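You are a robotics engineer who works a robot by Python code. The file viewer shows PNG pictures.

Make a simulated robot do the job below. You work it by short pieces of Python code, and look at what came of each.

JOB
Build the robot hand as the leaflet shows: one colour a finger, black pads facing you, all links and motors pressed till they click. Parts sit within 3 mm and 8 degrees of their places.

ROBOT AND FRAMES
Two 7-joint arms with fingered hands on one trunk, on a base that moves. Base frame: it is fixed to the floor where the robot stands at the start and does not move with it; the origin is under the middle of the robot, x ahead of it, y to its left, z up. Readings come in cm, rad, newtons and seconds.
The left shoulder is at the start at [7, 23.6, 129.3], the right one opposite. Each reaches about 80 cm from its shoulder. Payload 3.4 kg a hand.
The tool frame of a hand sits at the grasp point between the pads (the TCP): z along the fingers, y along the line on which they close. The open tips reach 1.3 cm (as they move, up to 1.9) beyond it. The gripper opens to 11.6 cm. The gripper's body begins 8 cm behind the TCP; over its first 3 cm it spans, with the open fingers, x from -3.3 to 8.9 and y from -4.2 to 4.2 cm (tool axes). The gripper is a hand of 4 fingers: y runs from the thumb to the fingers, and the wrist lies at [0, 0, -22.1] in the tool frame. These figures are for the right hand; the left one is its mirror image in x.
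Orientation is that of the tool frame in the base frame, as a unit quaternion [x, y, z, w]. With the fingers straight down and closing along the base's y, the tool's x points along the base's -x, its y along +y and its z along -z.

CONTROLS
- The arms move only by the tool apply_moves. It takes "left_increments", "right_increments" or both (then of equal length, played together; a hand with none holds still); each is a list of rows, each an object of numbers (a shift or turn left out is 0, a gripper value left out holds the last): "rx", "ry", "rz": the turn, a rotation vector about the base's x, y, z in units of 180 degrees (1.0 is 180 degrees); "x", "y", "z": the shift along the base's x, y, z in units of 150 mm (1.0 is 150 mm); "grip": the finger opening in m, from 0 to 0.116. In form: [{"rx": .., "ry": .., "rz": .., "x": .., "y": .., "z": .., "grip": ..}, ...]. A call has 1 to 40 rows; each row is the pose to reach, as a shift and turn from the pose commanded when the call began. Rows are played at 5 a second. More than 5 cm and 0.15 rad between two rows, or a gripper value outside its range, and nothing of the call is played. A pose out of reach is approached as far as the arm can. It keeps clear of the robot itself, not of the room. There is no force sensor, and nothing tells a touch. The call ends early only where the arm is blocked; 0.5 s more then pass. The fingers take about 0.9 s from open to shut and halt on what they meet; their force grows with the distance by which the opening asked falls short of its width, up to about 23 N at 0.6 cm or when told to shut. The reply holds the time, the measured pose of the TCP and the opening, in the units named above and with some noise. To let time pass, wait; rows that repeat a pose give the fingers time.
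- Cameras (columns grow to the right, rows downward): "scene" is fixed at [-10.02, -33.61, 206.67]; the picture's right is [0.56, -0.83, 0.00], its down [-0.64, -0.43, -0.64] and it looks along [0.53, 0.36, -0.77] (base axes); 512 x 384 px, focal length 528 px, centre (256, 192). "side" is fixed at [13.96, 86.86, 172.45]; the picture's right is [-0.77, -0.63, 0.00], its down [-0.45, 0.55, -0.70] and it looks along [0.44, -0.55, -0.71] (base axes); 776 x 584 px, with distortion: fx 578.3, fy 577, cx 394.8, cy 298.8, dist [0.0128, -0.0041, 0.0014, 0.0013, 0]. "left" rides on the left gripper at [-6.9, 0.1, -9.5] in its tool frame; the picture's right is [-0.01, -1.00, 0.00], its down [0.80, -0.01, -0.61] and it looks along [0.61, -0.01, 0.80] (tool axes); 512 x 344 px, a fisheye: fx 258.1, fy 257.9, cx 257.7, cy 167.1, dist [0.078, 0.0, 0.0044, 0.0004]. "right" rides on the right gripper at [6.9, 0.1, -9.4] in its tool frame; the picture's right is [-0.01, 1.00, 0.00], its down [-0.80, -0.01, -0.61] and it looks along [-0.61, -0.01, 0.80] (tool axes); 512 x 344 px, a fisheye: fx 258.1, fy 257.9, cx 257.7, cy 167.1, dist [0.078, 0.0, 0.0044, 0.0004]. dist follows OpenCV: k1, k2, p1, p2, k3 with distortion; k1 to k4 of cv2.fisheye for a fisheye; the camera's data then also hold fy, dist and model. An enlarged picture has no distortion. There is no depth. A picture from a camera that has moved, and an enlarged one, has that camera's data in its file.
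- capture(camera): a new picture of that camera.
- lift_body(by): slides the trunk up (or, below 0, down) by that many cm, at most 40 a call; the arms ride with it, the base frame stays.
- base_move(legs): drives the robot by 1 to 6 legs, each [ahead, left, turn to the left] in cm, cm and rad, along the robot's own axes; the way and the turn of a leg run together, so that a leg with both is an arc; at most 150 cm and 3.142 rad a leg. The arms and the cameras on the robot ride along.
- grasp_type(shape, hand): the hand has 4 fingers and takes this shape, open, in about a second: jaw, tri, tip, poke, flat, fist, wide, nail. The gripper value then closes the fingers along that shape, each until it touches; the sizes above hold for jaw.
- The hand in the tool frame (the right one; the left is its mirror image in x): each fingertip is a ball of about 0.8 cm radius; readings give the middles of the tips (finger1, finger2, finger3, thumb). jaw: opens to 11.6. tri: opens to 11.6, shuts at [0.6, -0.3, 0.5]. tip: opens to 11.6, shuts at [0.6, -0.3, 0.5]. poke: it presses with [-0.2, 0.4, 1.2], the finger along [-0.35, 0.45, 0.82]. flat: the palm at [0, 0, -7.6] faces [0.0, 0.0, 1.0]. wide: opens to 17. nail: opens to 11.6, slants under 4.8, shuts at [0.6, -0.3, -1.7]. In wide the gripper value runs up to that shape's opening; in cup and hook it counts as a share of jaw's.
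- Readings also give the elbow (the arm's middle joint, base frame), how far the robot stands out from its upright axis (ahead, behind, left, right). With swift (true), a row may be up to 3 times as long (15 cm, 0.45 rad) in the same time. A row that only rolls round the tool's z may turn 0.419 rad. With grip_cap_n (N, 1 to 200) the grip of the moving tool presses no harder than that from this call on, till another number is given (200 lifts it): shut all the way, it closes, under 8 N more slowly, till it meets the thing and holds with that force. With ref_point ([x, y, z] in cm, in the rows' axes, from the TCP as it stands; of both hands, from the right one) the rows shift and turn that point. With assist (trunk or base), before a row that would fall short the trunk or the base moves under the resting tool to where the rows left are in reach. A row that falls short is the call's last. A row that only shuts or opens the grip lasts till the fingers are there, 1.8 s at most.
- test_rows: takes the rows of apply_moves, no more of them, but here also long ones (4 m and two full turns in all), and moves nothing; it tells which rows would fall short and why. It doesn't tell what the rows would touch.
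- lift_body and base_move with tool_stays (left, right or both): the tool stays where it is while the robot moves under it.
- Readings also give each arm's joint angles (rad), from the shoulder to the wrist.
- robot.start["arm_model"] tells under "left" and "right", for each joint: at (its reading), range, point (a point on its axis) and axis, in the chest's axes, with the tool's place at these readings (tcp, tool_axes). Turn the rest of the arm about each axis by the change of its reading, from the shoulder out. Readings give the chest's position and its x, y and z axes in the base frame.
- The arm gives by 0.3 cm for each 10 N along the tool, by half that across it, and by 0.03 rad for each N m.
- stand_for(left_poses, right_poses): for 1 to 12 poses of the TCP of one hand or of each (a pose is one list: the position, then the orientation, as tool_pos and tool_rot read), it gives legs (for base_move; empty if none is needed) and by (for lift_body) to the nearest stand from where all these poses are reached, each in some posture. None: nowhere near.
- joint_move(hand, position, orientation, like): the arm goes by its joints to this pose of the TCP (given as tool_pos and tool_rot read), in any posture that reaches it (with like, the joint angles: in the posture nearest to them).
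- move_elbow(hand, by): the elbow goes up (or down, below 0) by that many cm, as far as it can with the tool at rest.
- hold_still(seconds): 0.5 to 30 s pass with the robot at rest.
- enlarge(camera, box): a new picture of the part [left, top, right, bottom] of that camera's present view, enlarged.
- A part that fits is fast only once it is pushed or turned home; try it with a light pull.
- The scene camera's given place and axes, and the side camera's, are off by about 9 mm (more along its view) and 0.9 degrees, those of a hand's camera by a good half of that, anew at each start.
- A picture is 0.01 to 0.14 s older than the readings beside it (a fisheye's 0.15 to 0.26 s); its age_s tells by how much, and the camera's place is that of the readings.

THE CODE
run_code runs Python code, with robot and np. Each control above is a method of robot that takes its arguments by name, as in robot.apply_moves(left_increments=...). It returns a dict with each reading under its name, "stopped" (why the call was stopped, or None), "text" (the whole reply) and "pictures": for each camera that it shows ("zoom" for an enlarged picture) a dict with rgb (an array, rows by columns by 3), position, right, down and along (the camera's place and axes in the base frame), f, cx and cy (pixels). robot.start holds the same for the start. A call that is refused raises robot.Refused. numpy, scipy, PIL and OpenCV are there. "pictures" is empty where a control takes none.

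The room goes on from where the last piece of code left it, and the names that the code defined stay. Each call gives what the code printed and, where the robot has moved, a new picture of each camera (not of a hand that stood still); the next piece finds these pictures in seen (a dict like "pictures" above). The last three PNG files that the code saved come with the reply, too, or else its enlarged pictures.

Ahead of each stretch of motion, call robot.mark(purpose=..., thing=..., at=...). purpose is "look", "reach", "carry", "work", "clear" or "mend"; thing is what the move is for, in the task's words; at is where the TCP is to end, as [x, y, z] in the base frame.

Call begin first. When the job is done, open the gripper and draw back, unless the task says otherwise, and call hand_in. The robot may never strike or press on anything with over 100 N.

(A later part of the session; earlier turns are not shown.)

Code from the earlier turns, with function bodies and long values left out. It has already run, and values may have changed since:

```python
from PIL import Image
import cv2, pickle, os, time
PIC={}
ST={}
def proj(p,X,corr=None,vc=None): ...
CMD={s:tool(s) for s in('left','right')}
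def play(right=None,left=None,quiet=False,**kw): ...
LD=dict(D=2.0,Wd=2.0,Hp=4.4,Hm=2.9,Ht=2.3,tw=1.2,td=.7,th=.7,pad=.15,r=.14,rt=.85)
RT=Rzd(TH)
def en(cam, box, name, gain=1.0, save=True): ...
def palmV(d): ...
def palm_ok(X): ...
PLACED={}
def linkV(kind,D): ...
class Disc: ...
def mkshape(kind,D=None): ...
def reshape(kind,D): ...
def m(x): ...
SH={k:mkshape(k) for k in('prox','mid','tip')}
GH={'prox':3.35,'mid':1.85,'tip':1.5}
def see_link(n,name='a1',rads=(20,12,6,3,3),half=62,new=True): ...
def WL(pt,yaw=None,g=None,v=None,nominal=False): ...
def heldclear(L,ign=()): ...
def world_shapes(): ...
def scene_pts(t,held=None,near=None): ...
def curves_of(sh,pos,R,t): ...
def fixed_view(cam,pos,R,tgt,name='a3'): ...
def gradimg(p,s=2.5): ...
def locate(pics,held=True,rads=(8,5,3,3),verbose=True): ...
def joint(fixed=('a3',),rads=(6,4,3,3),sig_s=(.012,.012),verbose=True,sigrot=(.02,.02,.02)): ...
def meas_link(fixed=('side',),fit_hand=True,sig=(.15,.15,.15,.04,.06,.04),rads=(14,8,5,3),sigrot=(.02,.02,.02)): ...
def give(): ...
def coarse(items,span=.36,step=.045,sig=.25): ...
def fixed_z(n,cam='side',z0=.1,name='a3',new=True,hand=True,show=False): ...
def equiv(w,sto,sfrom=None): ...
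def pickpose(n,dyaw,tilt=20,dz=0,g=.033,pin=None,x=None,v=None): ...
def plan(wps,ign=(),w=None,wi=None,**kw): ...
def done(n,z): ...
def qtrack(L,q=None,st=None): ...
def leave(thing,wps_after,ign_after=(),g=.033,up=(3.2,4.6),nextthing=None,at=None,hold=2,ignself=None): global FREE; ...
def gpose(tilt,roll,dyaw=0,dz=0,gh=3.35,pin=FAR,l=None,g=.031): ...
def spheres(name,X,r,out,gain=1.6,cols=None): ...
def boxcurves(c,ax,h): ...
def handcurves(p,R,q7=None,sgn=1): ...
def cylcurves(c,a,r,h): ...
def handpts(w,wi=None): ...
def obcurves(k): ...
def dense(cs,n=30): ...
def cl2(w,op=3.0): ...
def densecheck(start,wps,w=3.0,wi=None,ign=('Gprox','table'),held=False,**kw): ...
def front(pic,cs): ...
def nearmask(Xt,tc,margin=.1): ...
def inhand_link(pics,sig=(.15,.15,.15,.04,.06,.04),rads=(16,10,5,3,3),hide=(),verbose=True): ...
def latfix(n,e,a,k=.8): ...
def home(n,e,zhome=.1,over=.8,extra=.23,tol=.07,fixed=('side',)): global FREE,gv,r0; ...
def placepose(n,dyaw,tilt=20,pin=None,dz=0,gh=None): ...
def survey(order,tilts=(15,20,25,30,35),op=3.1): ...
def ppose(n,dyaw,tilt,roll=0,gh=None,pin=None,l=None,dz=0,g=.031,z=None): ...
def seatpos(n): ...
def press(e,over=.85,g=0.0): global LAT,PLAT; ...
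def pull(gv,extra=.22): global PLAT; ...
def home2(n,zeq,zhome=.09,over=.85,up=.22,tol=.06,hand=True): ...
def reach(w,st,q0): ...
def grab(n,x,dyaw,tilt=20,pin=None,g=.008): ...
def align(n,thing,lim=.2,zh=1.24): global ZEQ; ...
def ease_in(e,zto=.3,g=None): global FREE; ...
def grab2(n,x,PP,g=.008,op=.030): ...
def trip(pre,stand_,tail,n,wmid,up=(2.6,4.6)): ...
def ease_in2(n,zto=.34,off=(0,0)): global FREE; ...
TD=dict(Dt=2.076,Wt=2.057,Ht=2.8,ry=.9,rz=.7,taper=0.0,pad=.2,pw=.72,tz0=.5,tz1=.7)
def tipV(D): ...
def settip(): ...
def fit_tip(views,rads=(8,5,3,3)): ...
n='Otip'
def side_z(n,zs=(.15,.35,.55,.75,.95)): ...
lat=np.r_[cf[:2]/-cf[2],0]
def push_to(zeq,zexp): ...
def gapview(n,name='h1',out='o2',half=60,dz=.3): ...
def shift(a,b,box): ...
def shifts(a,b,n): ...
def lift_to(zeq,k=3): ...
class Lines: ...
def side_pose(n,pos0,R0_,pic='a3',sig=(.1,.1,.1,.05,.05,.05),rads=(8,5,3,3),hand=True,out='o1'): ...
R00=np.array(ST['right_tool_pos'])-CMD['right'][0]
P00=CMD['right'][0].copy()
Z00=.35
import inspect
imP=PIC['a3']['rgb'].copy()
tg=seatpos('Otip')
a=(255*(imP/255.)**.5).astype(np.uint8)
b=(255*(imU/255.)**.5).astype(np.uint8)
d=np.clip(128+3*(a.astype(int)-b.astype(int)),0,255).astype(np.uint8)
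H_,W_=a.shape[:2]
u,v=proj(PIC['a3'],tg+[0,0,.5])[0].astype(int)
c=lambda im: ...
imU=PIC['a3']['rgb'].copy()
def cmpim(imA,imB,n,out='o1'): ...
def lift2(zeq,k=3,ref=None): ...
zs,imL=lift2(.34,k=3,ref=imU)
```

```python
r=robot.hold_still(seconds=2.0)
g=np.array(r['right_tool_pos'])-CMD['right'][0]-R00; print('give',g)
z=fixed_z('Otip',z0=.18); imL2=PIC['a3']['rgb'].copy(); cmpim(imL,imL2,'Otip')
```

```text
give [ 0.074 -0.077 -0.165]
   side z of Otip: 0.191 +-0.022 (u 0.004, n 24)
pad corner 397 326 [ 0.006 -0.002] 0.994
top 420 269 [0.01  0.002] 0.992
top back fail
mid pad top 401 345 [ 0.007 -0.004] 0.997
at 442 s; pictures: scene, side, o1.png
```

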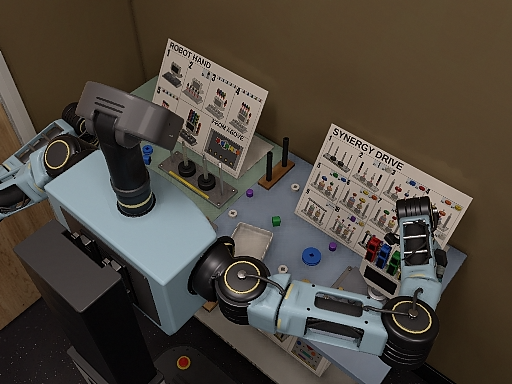

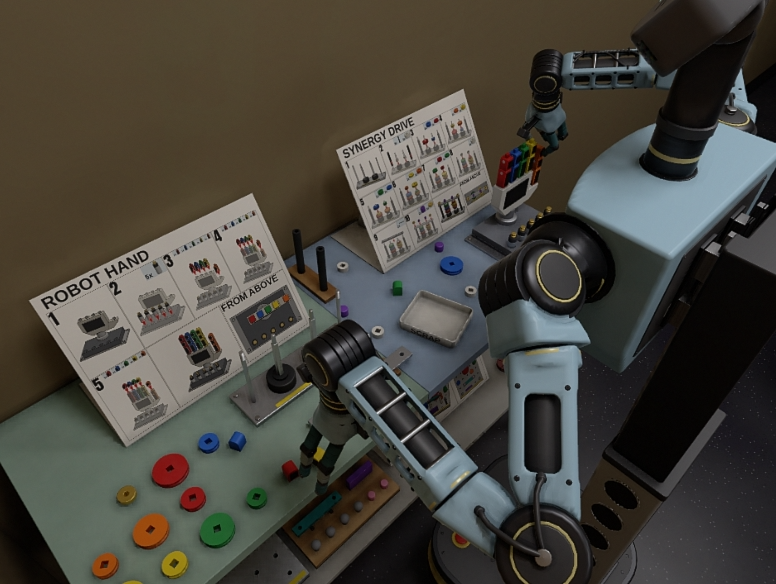

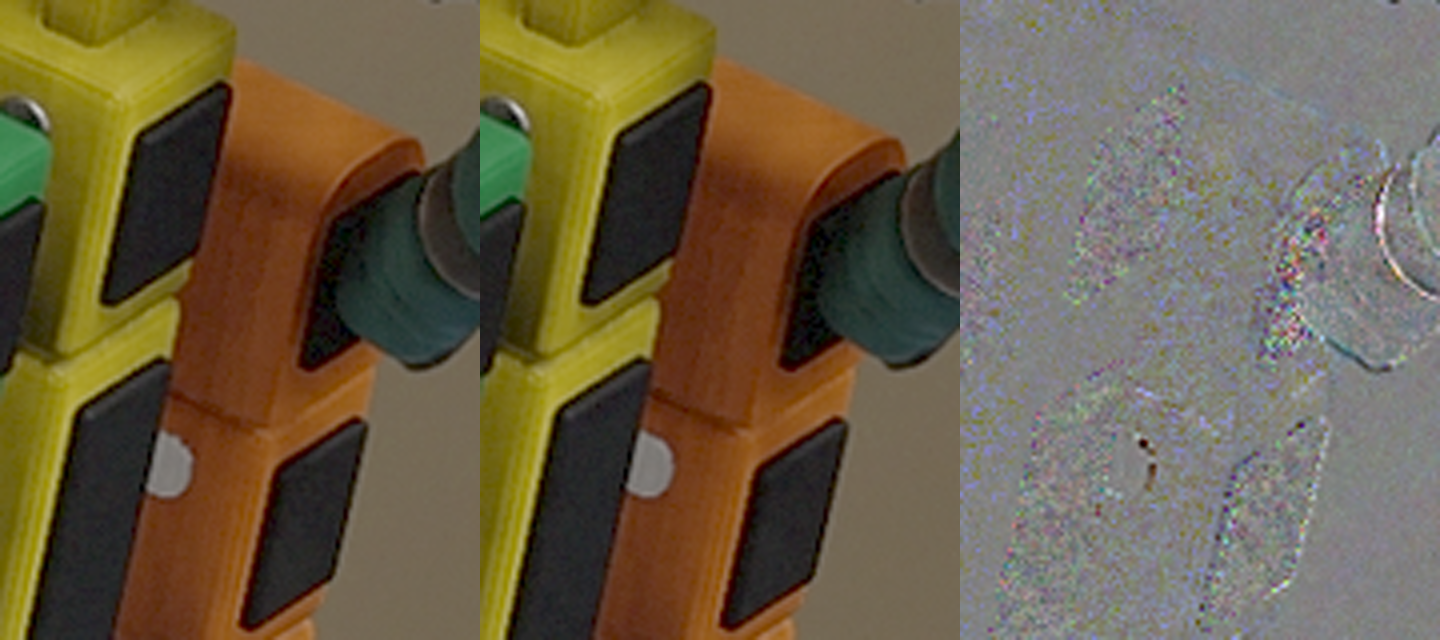

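```python
zs,imL3=lift2(.50,k=2,ref=imL2)
```

```text
>> ["right joints allow a turn about the tool's z of: [2.443, -3.491]"]
side z of Otip: 0.224 +-0.021 (u 0.007, n 28) score 26.0
zeq 0.5 give [-0.046 -0.167 -0.235] slip -0.04
pad corner 397 326 [0.001 0.037] 0.997
top 420 269 [-0.014  0.017] 0.957
top back fail
mid pad top 401 345 [-0.004 -0.002] 0.999
at 443 s; pictures: scene, side, o1.png
```

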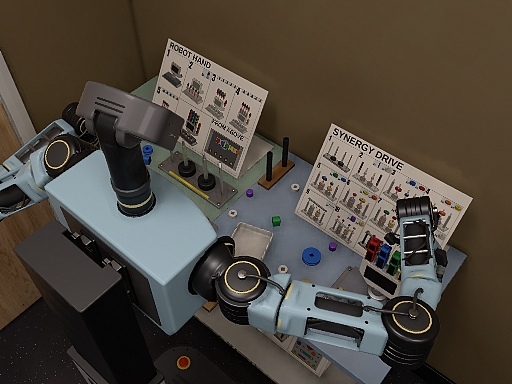

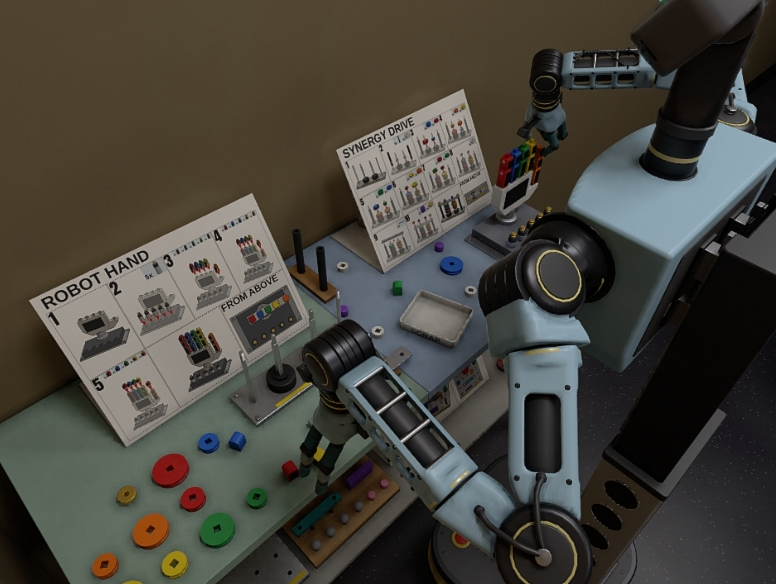

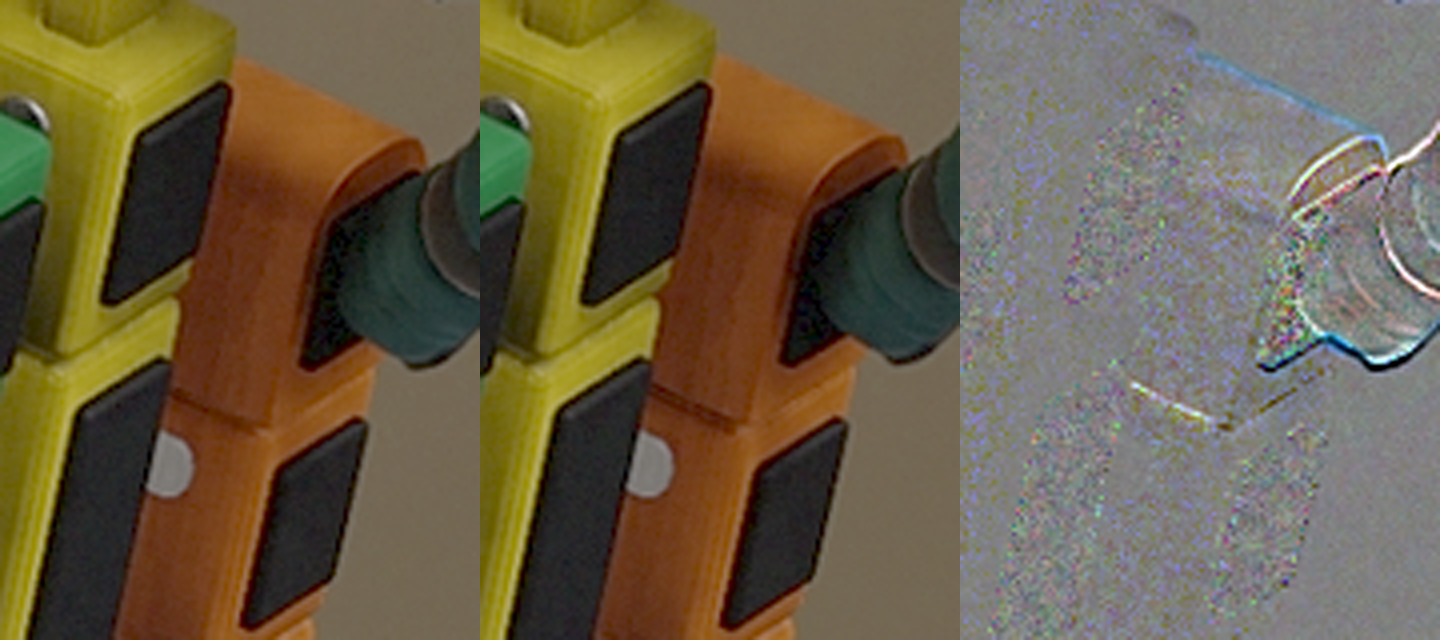

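```python
for k,v in PLACED.items(): print(k, (RT.T@(v-seatpos('Otip'))).round(2))
print(RT)
for k in SH: 
    print(k, type(SH[k]), len(SH[k]))
    for s in SH[k]: print('   ',s if not hasattr(s,'shape') else s.shape)
print(TD)
```

```text
Oprox [ 0.    0.   -7.37]
Rprox [-0.   13.39 -1.86]
Bprox [-0.   10.33 -1.87]
Gprox [-0.    7.26 -1.87]
Yprox [-0.    4.19 -1.87]
Omid [ 0.    0.   -2.72]
Rmid [-0.   13.39  2.78]
Bmid [-0.   10.33  2.77]
Gmid [-0.    7.26  2.76]
Ymid [-0.    4.19  2.76]
[[ 0.995  0.097  0.   ]
 [-0.097  0.995 -0.   ]
 [-0.     0.     1.   ]]
prox <class 'list'> 4
    <Cvx object at 0x7f4036db8cb0>
    <Cvx object at 0x7f4036db8050>
    <Cvx object at 0x7f4036db80e0>
    <Disc object at 0x7f4036f2cd10>
mid <class 'list'> 4
    <Cvx object at 0x7f4036db8170>
    <Cvx object at 0x7f4036db8200>
    <Cvx object at 0x7f4036db8290>
    <Disc object at 0x7f4036f5f5f0>
tip <class 'list'> 2
    <Cvx object at 0x7f4036e34170>
    <Cvx object at 0x7f4036e34680>
{'Dt': 2.09, 'Wt': 2.06, 'Ht': 2.783289888976954, 'ry': 0.8949954189717277, 'rz': 0.8752889181025078, 'taper': 0.0, 'pad': 0.19364414093857882, 'pw': 0.7234237104430666, 'tz0': 0.56, 'tz1': 0.5230959042339179}
at 443 s; pictures: none, as the robot has not moved
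```

```python
print(LD, GH)
def big(name,g=1.3): return (255*(PIC[name]['rgb']/255.)**(1/g)).astype(np.uint8)
en('side',[95,350,190,445],'z1',save=False); en('side',[160,310,255,405],'z2',save=False); en('side',[215,265,310,360],'z3',save=False)
for k,o in (('z1','o1'),('z2','o2'),('z3','o3')): Image.fromarray(cv2.resize(big(k),None,fx=1.5,fy=1.5,interpolation=cv2.INTER_CUBIC)).save(o+'.png')
```

```text
{'D': 2.0759396031908772, 'Wd': 2.056943234724788, 'Hp': 4.493283202691852, 'Hm': 2.8580292195559998, 'Ht': 2.783289888976954, 'tw': 1.0708206041097204, 'td': 0.6922126312289415, 'th': 0.8943417842472482, 'pad': 0.20141499900276627, 'r': 0.14, 'rt': 0.85, 'zb': -0.10443955840534407, 'pw': 0.7246187525049478, 'pz0': 0.532457920566696, 'pz1': 0.48404803048132927, 'vr': 0.3492876179693125, 'vz': 0.8219746477153226, 'tt': 0.0} {'prox': 3.35, 'mid': 2.0, 'tip': 1.75}
at 443 s; pictures: o1.png, o2.png, o3.png
```

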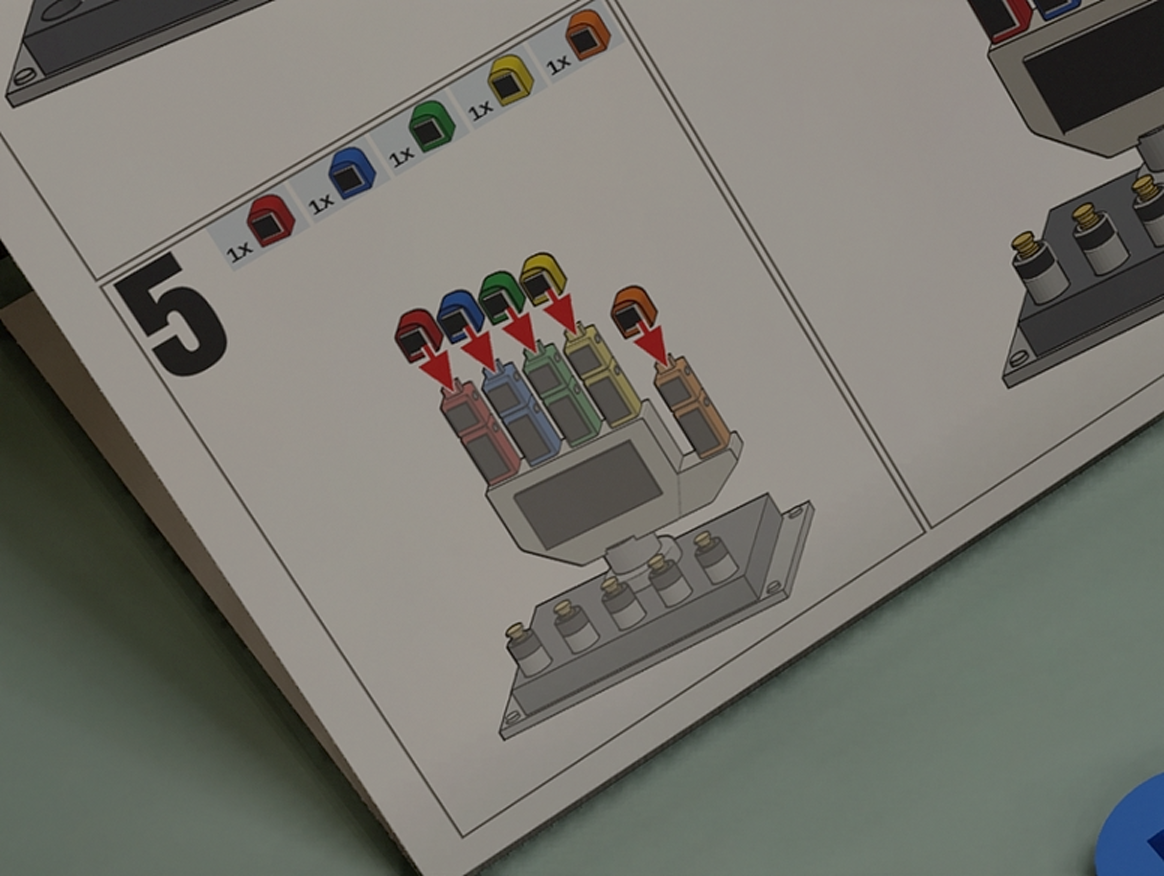

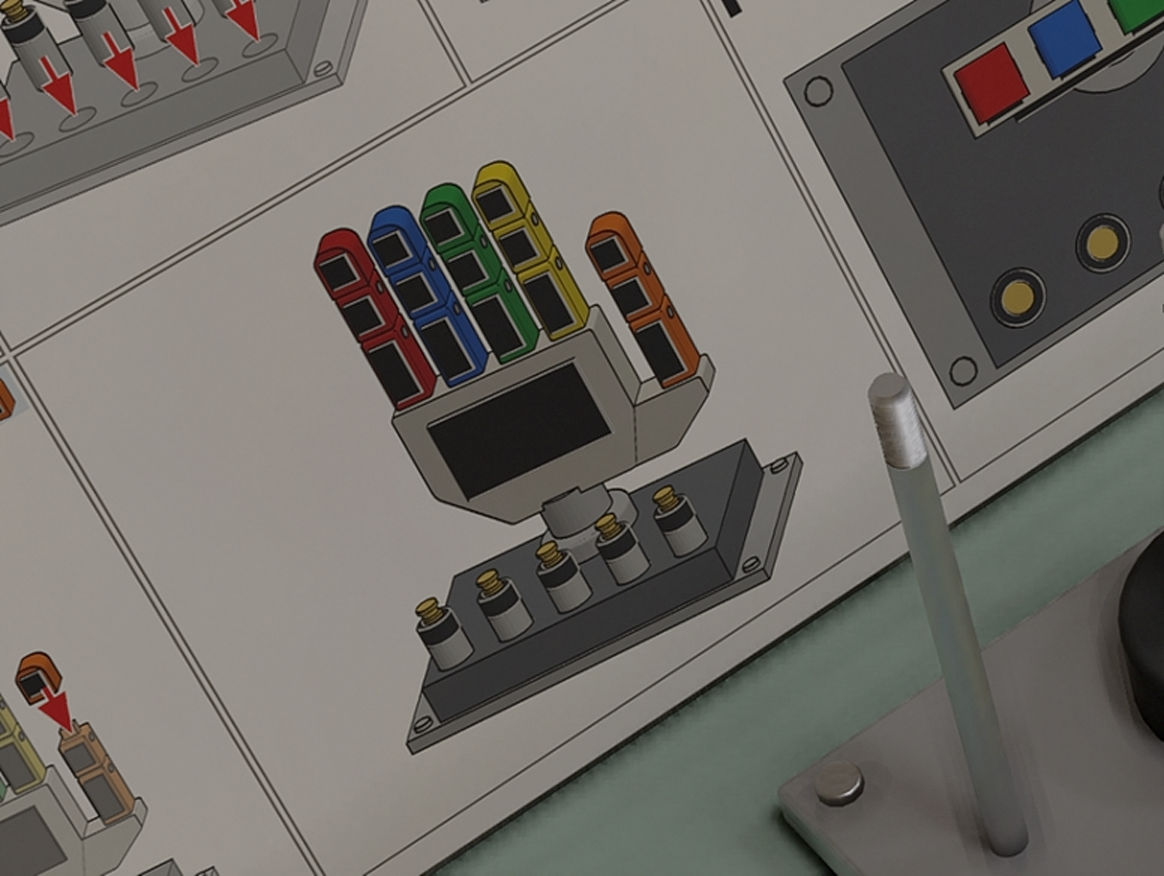

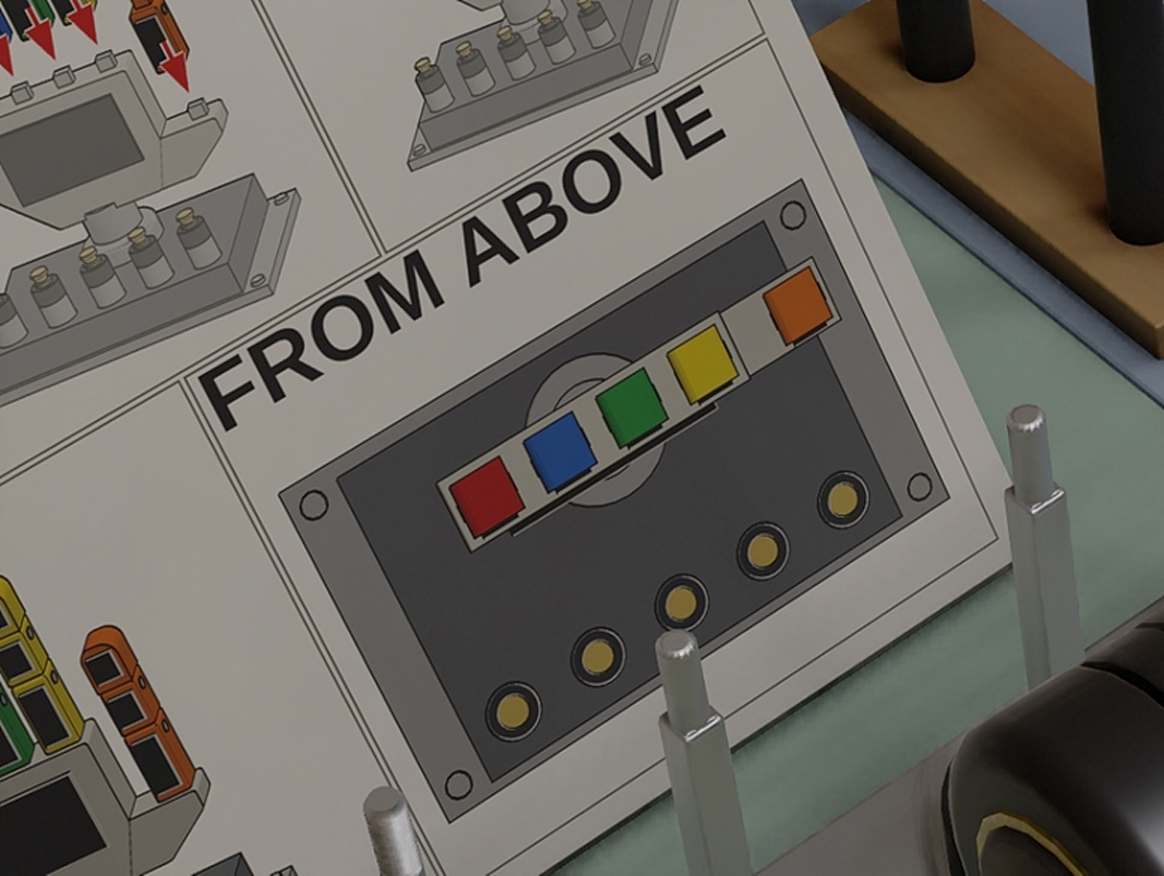

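```python
robot.mark(purpose='mend',thing='orange tip',at=[float(v) for v in P00+[0,0,1.4-Z00]])
p,R=CMD['right']; t=P00+[0,0,1.4-Z00]
play(right=[(p+(t-p)*f,R,0.) for f in (.33,.66,1,1)],quiet=True)
g=np.array(ST['right_tool_pos'])-CMD['right'][0]-R00; print('give',g)
zs=side_z('Otip',zs=np.arange(.9,1.8,.2))
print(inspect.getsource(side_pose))
print(side_pose('Otip',zs))
g=gapview('Otip',dz=.9)
```

```text
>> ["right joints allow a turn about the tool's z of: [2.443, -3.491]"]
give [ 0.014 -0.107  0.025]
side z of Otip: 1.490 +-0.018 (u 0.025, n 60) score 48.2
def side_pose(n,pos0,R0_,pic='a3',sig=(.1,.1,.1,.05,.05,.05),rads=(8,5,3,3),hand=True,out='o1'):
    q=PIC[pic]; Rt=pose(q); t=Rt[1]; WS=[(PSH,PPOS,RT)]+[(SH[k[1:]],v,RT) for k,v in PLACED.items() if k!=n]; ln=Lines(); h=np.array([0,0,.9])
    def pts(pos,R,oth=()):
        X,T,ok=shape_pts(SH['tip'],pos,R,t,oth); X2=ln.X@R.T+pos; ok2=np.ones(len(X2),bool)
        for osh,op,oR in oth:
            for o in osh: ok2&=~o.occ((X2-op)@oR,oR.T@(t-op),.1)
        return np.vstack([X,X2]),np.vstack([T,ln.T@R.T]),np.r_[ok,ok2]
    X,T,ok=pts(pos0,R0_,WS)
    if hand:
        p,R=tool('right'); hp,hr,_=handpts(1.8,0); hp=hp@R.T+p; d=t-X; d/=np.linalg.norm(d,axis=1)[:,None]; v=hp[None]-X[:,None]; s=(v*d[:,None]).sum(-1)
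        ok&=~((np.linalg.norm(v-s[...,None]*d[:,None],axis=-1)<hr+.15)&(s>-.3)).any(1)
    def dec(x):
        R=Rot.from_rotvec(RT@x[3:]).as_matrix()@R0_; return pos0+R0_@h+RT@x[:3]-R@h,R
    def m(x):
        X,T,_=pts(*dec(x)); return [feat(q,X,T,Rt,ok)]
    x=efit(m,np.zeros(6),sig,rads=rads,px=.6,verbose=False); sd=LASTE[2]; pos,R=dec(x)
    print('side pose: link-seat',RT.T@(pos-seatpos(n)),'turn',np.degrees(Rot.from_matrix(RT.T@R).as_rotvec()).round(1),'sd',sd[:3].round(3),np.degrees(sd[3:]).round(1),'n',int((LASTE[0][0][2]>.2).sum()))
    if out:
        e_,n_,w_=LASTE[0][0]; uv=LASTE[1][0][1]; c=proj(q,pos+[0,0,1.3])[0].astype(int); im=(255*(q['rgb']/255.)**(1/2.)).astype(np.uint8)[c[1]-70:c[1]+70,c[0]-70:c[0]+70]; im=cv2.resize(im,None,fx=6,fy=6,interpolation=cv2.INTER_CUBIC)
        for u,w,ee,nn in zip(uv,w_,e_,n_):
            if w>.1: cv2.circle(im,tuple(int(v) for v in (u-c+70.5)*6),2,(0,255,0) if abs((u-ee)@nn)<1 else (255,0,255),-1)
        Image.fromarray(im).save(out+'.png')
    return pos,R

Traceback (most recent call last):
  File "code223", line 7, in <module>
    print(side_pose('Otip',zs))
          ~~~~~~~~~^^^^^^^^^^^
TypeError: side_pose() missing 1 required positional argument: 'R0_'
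at 444 s; pictures: scene, right, side, 1022_zoom.png
```

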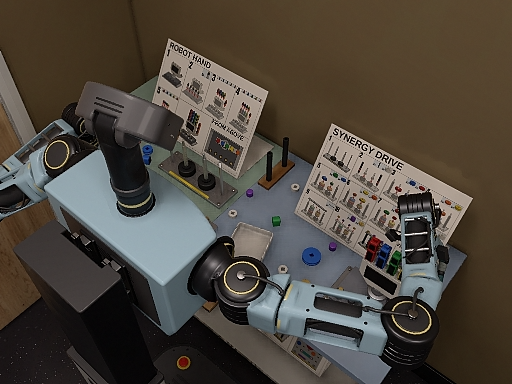

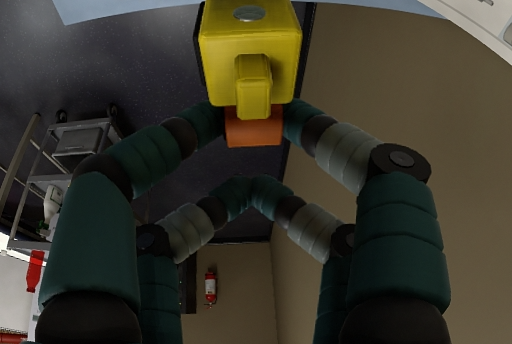

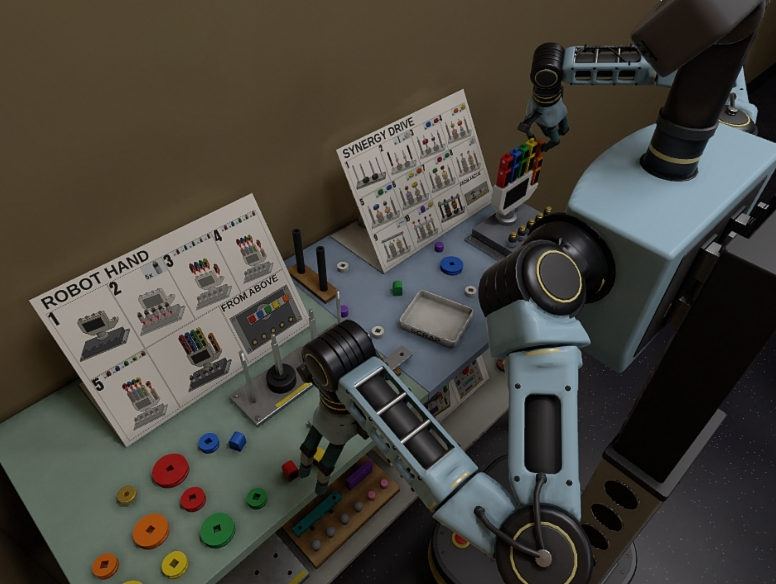

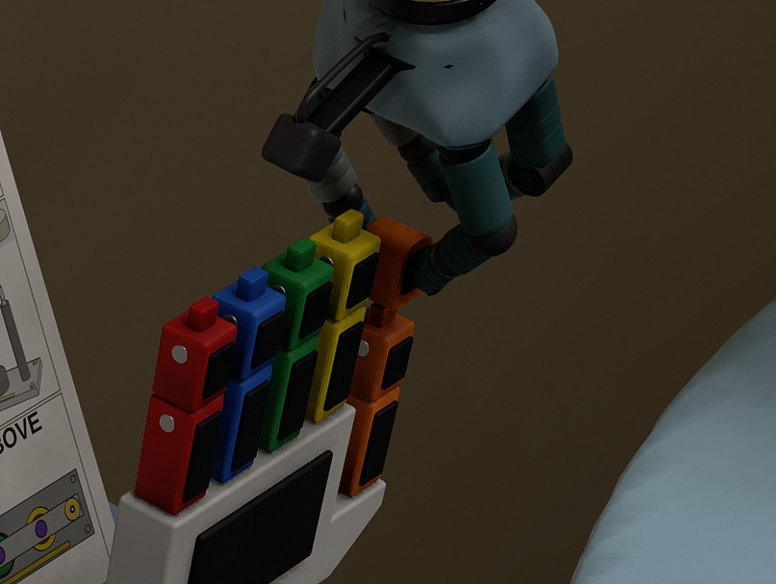

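```python
pos,Rr=side_pose('Otip',seatpos('Otip')+[0,0,1.49],RT)
g=gapview('Otip',dz=.9)
```

```text
side pose: link-seat [0.016 0.02  1.494] turn [ 0.1  0.9 -0.4] sd [0.045 0.078 0.05 ] [1.9 0.7 1.1] n 83
at 444 s; pictures: o1.png, o2.png
```

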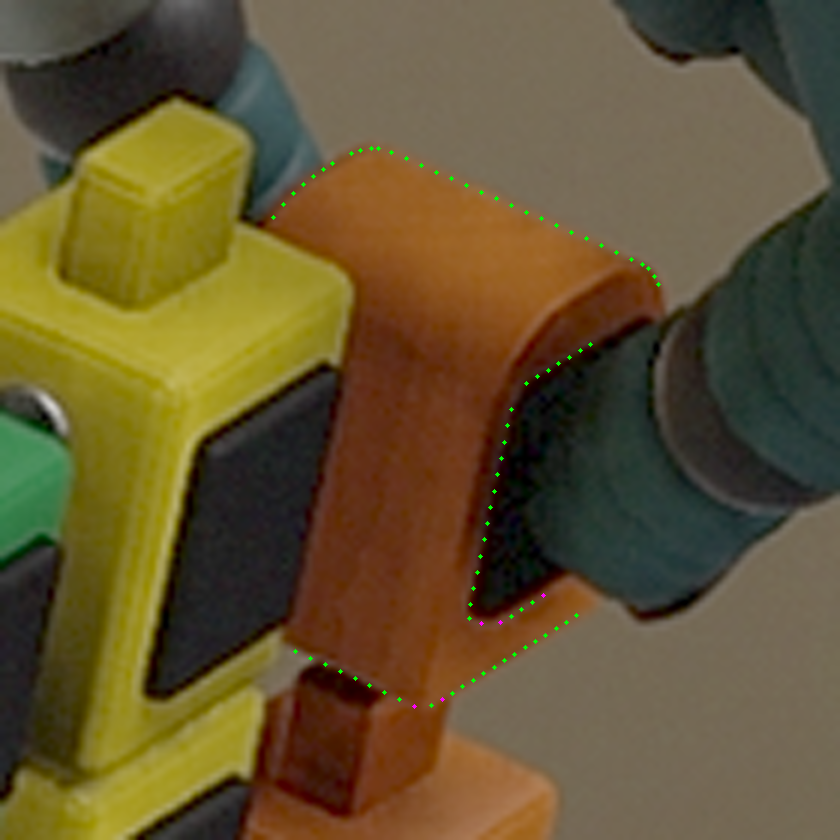

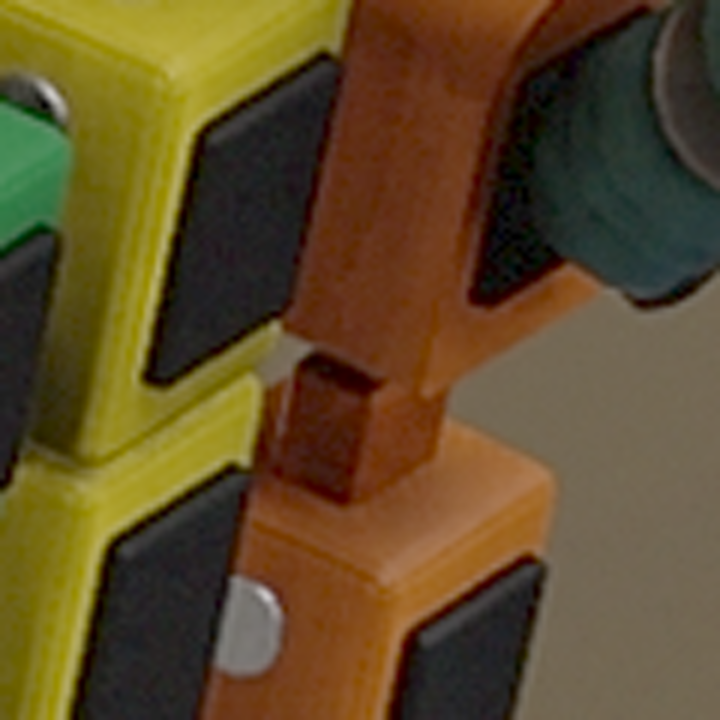

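```python
Z00+=.09
R00=np.array(ST['right_tool_pos'])-CMD['right'][0]
robot.mark(purpose='work',thing='orange tip',at=[float(v) for v in P00+[0,0,.17-Z00]])
import io,contextlib
def stepz(zeq,zexp,k=2,quiet=False):
    p,R=CMD['right']; t=P00+[0,0,zeq-Z00]+lat*.9*max(0,zexp-zeq)
    with contextlib.redirect_stdout(io.StringIO()):
        play(right=[(p+(t-p)*f,R,0.) for f in np.linspace(1/k,1,k)],quiet=True)
        g=np.array(ST['right_tool_pos'])-CMD['right'][0]-R00; zs=side_z(n,zs=np.arange(.15,1.3,.2))
    print('zeq %.2f z %.3f  F(cam) %.1f  F(give) %.1f  lat %s'%(zeq,zs,(zs-zeq)/.0345,g[2]/.03,g[:2].round(2))); return zs
z=stepz(.75,.8,k=3)
z=stepz(.45,max(.45,z-.1))
z=stepz(.15,max(.17,z-.15))
z=stepz(-.15,max(.17,z-.2))
```

```text
zeq 0.75 z 0.828  F(cam) 2.3  F(give) 6.7  lat [0.06 0.13]
zeq 0.45 z 0.725  F(cam) 8.0  F(give) 9.0  lat [0.   0.15]
zeq 0.15 z 0.581  F(cam) 12.5  F(give) 12.0  lat [0.02 0.16]
zeq -0.15 z 0.235  F(cam) 11.2  F(give) 14.3  lat [-0.07  0.09]
at 449 s; pictures: scene, right, side, 1028_zoom.png, 1030_zoom.png, 1032_zoom.png
```

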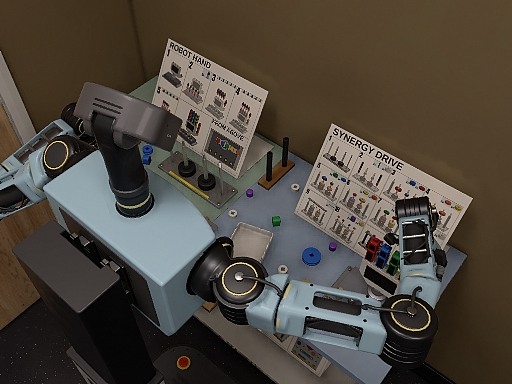

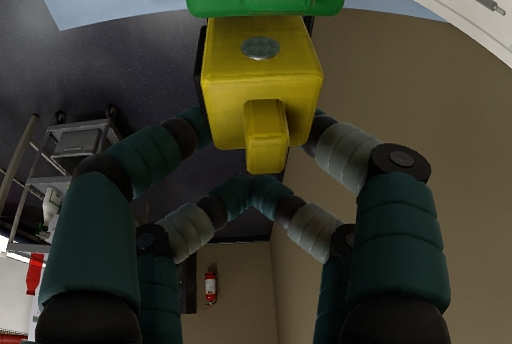

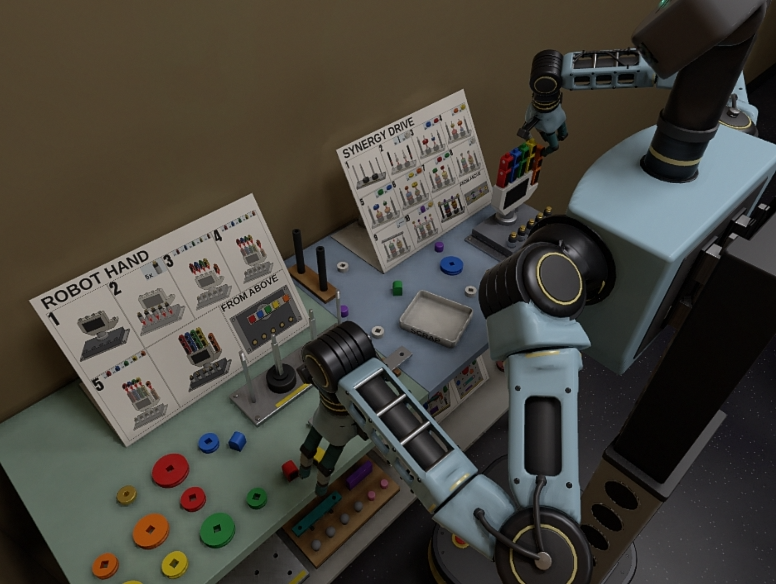

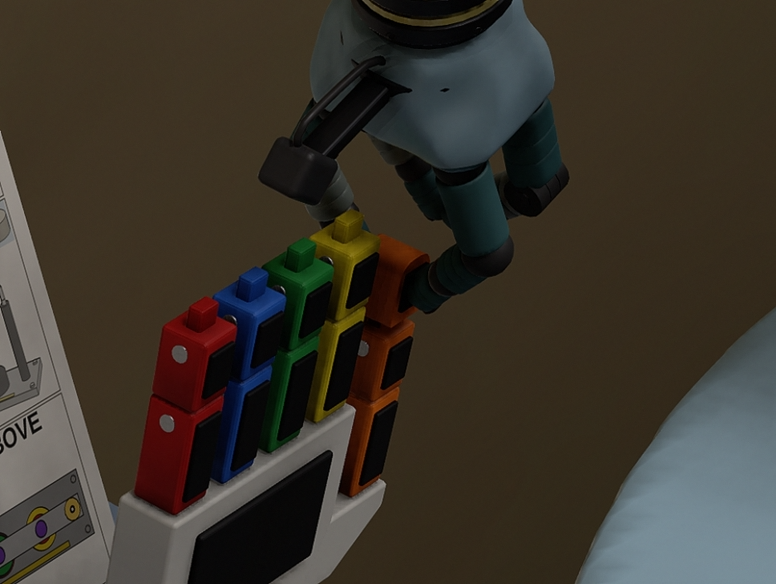

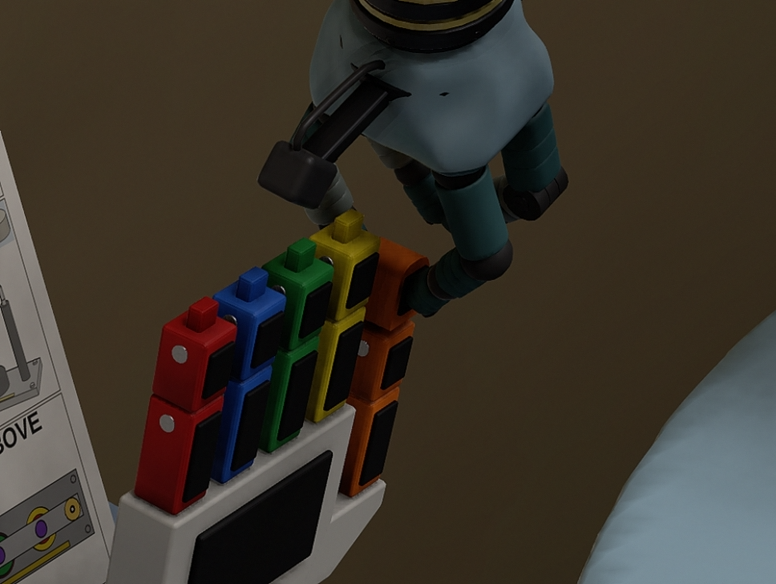

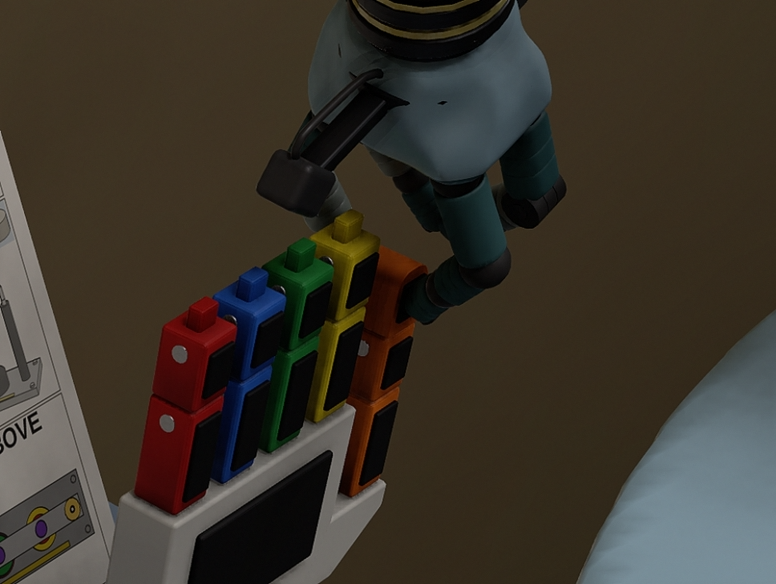

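```python
IMS=[PIC['a3']['rgb'].copy()]
for zq in (-.5,-1.0,-1.5):
    z=stepz(zq,.16); IMS.append(PIC['a3']['rgb'].copy())
print(ST['right_fingertips'])
im=fixed_view('side',seatpos(n)+[0,0,z],RT,seatpos(n)); Image.fromarray(im).save('o1.png')
g=gapview('Otip')
```

```text
zeq -0.50 z 0.169  F(cam) 19.4  F(give) 17.3  lat [-0.05  0.29]
zeq -1.00 z 0.151  F(cam) 33.4  F(give) 34.7  lat [0.01 0.26]
zeq -1.50 z 0.139  F(cam) 47.5  F(give) 53.7  lat [-0.14  0.41]
[[1.91, 1.74, 0.54], [-1.88, 0.57, 0.07], [-1.86, -0.37, 0.16], [1.75, -1.4, 0.32]]
at 451 s; pictures: scene, side, o1.png, o2.png
```

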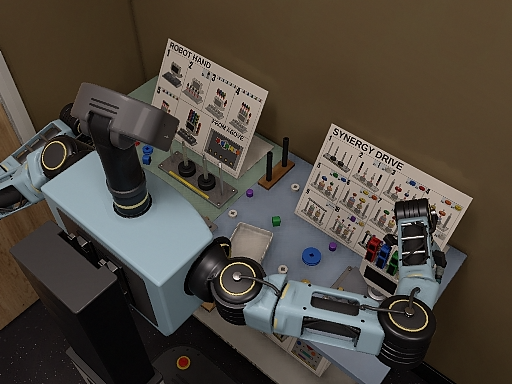

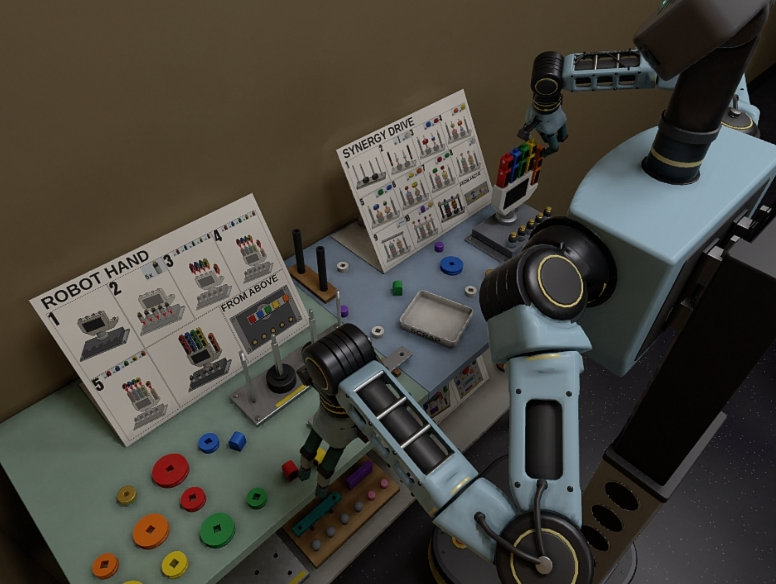

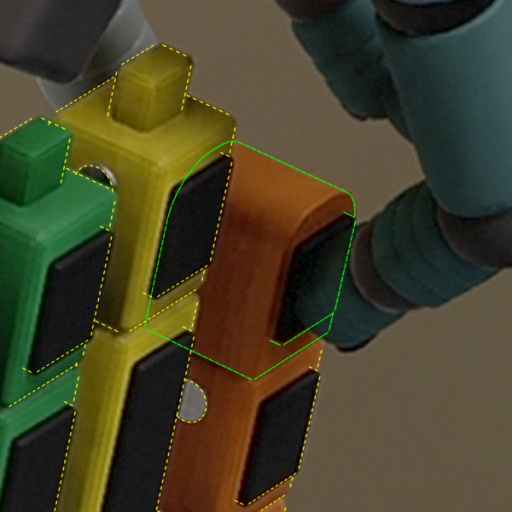

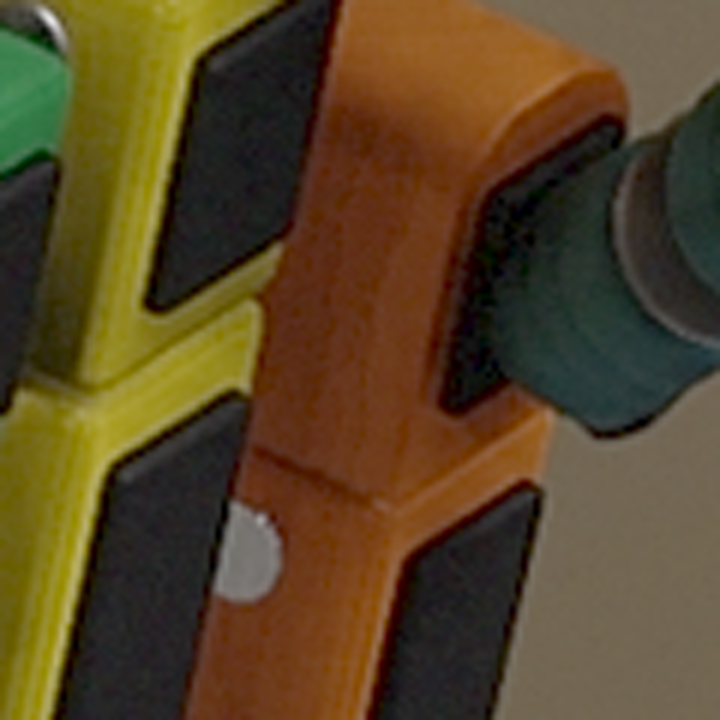

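```python
p,R=CMD['right']
z=stepz(.12,.12,k=4); IMS.append(PIC['a3']['rgb'].copy())
cmpim(IMS[-2],IMS[-1],'Otip')
print(ST['right_fingertips'])
```

```text
zeq 0.12 z 0.177  F(cam) 1.7  F(give) 4.0  lat [-0.03  0.09]
pad corner 397 326 [0.033 0.079] 0.986
top 420 269 [0.012 0.051] 0.96
top back fail
mid pad top 401 345 [0.003 0.004] 0.995
[[1.91, 1.74, 0.54], [-1.88, 0.57, 0.07], [-1.86, -0.37, 0.16], [1.75, -1.4, 0.32]]
at 452 s; pictures: scene, side, o1.png
```

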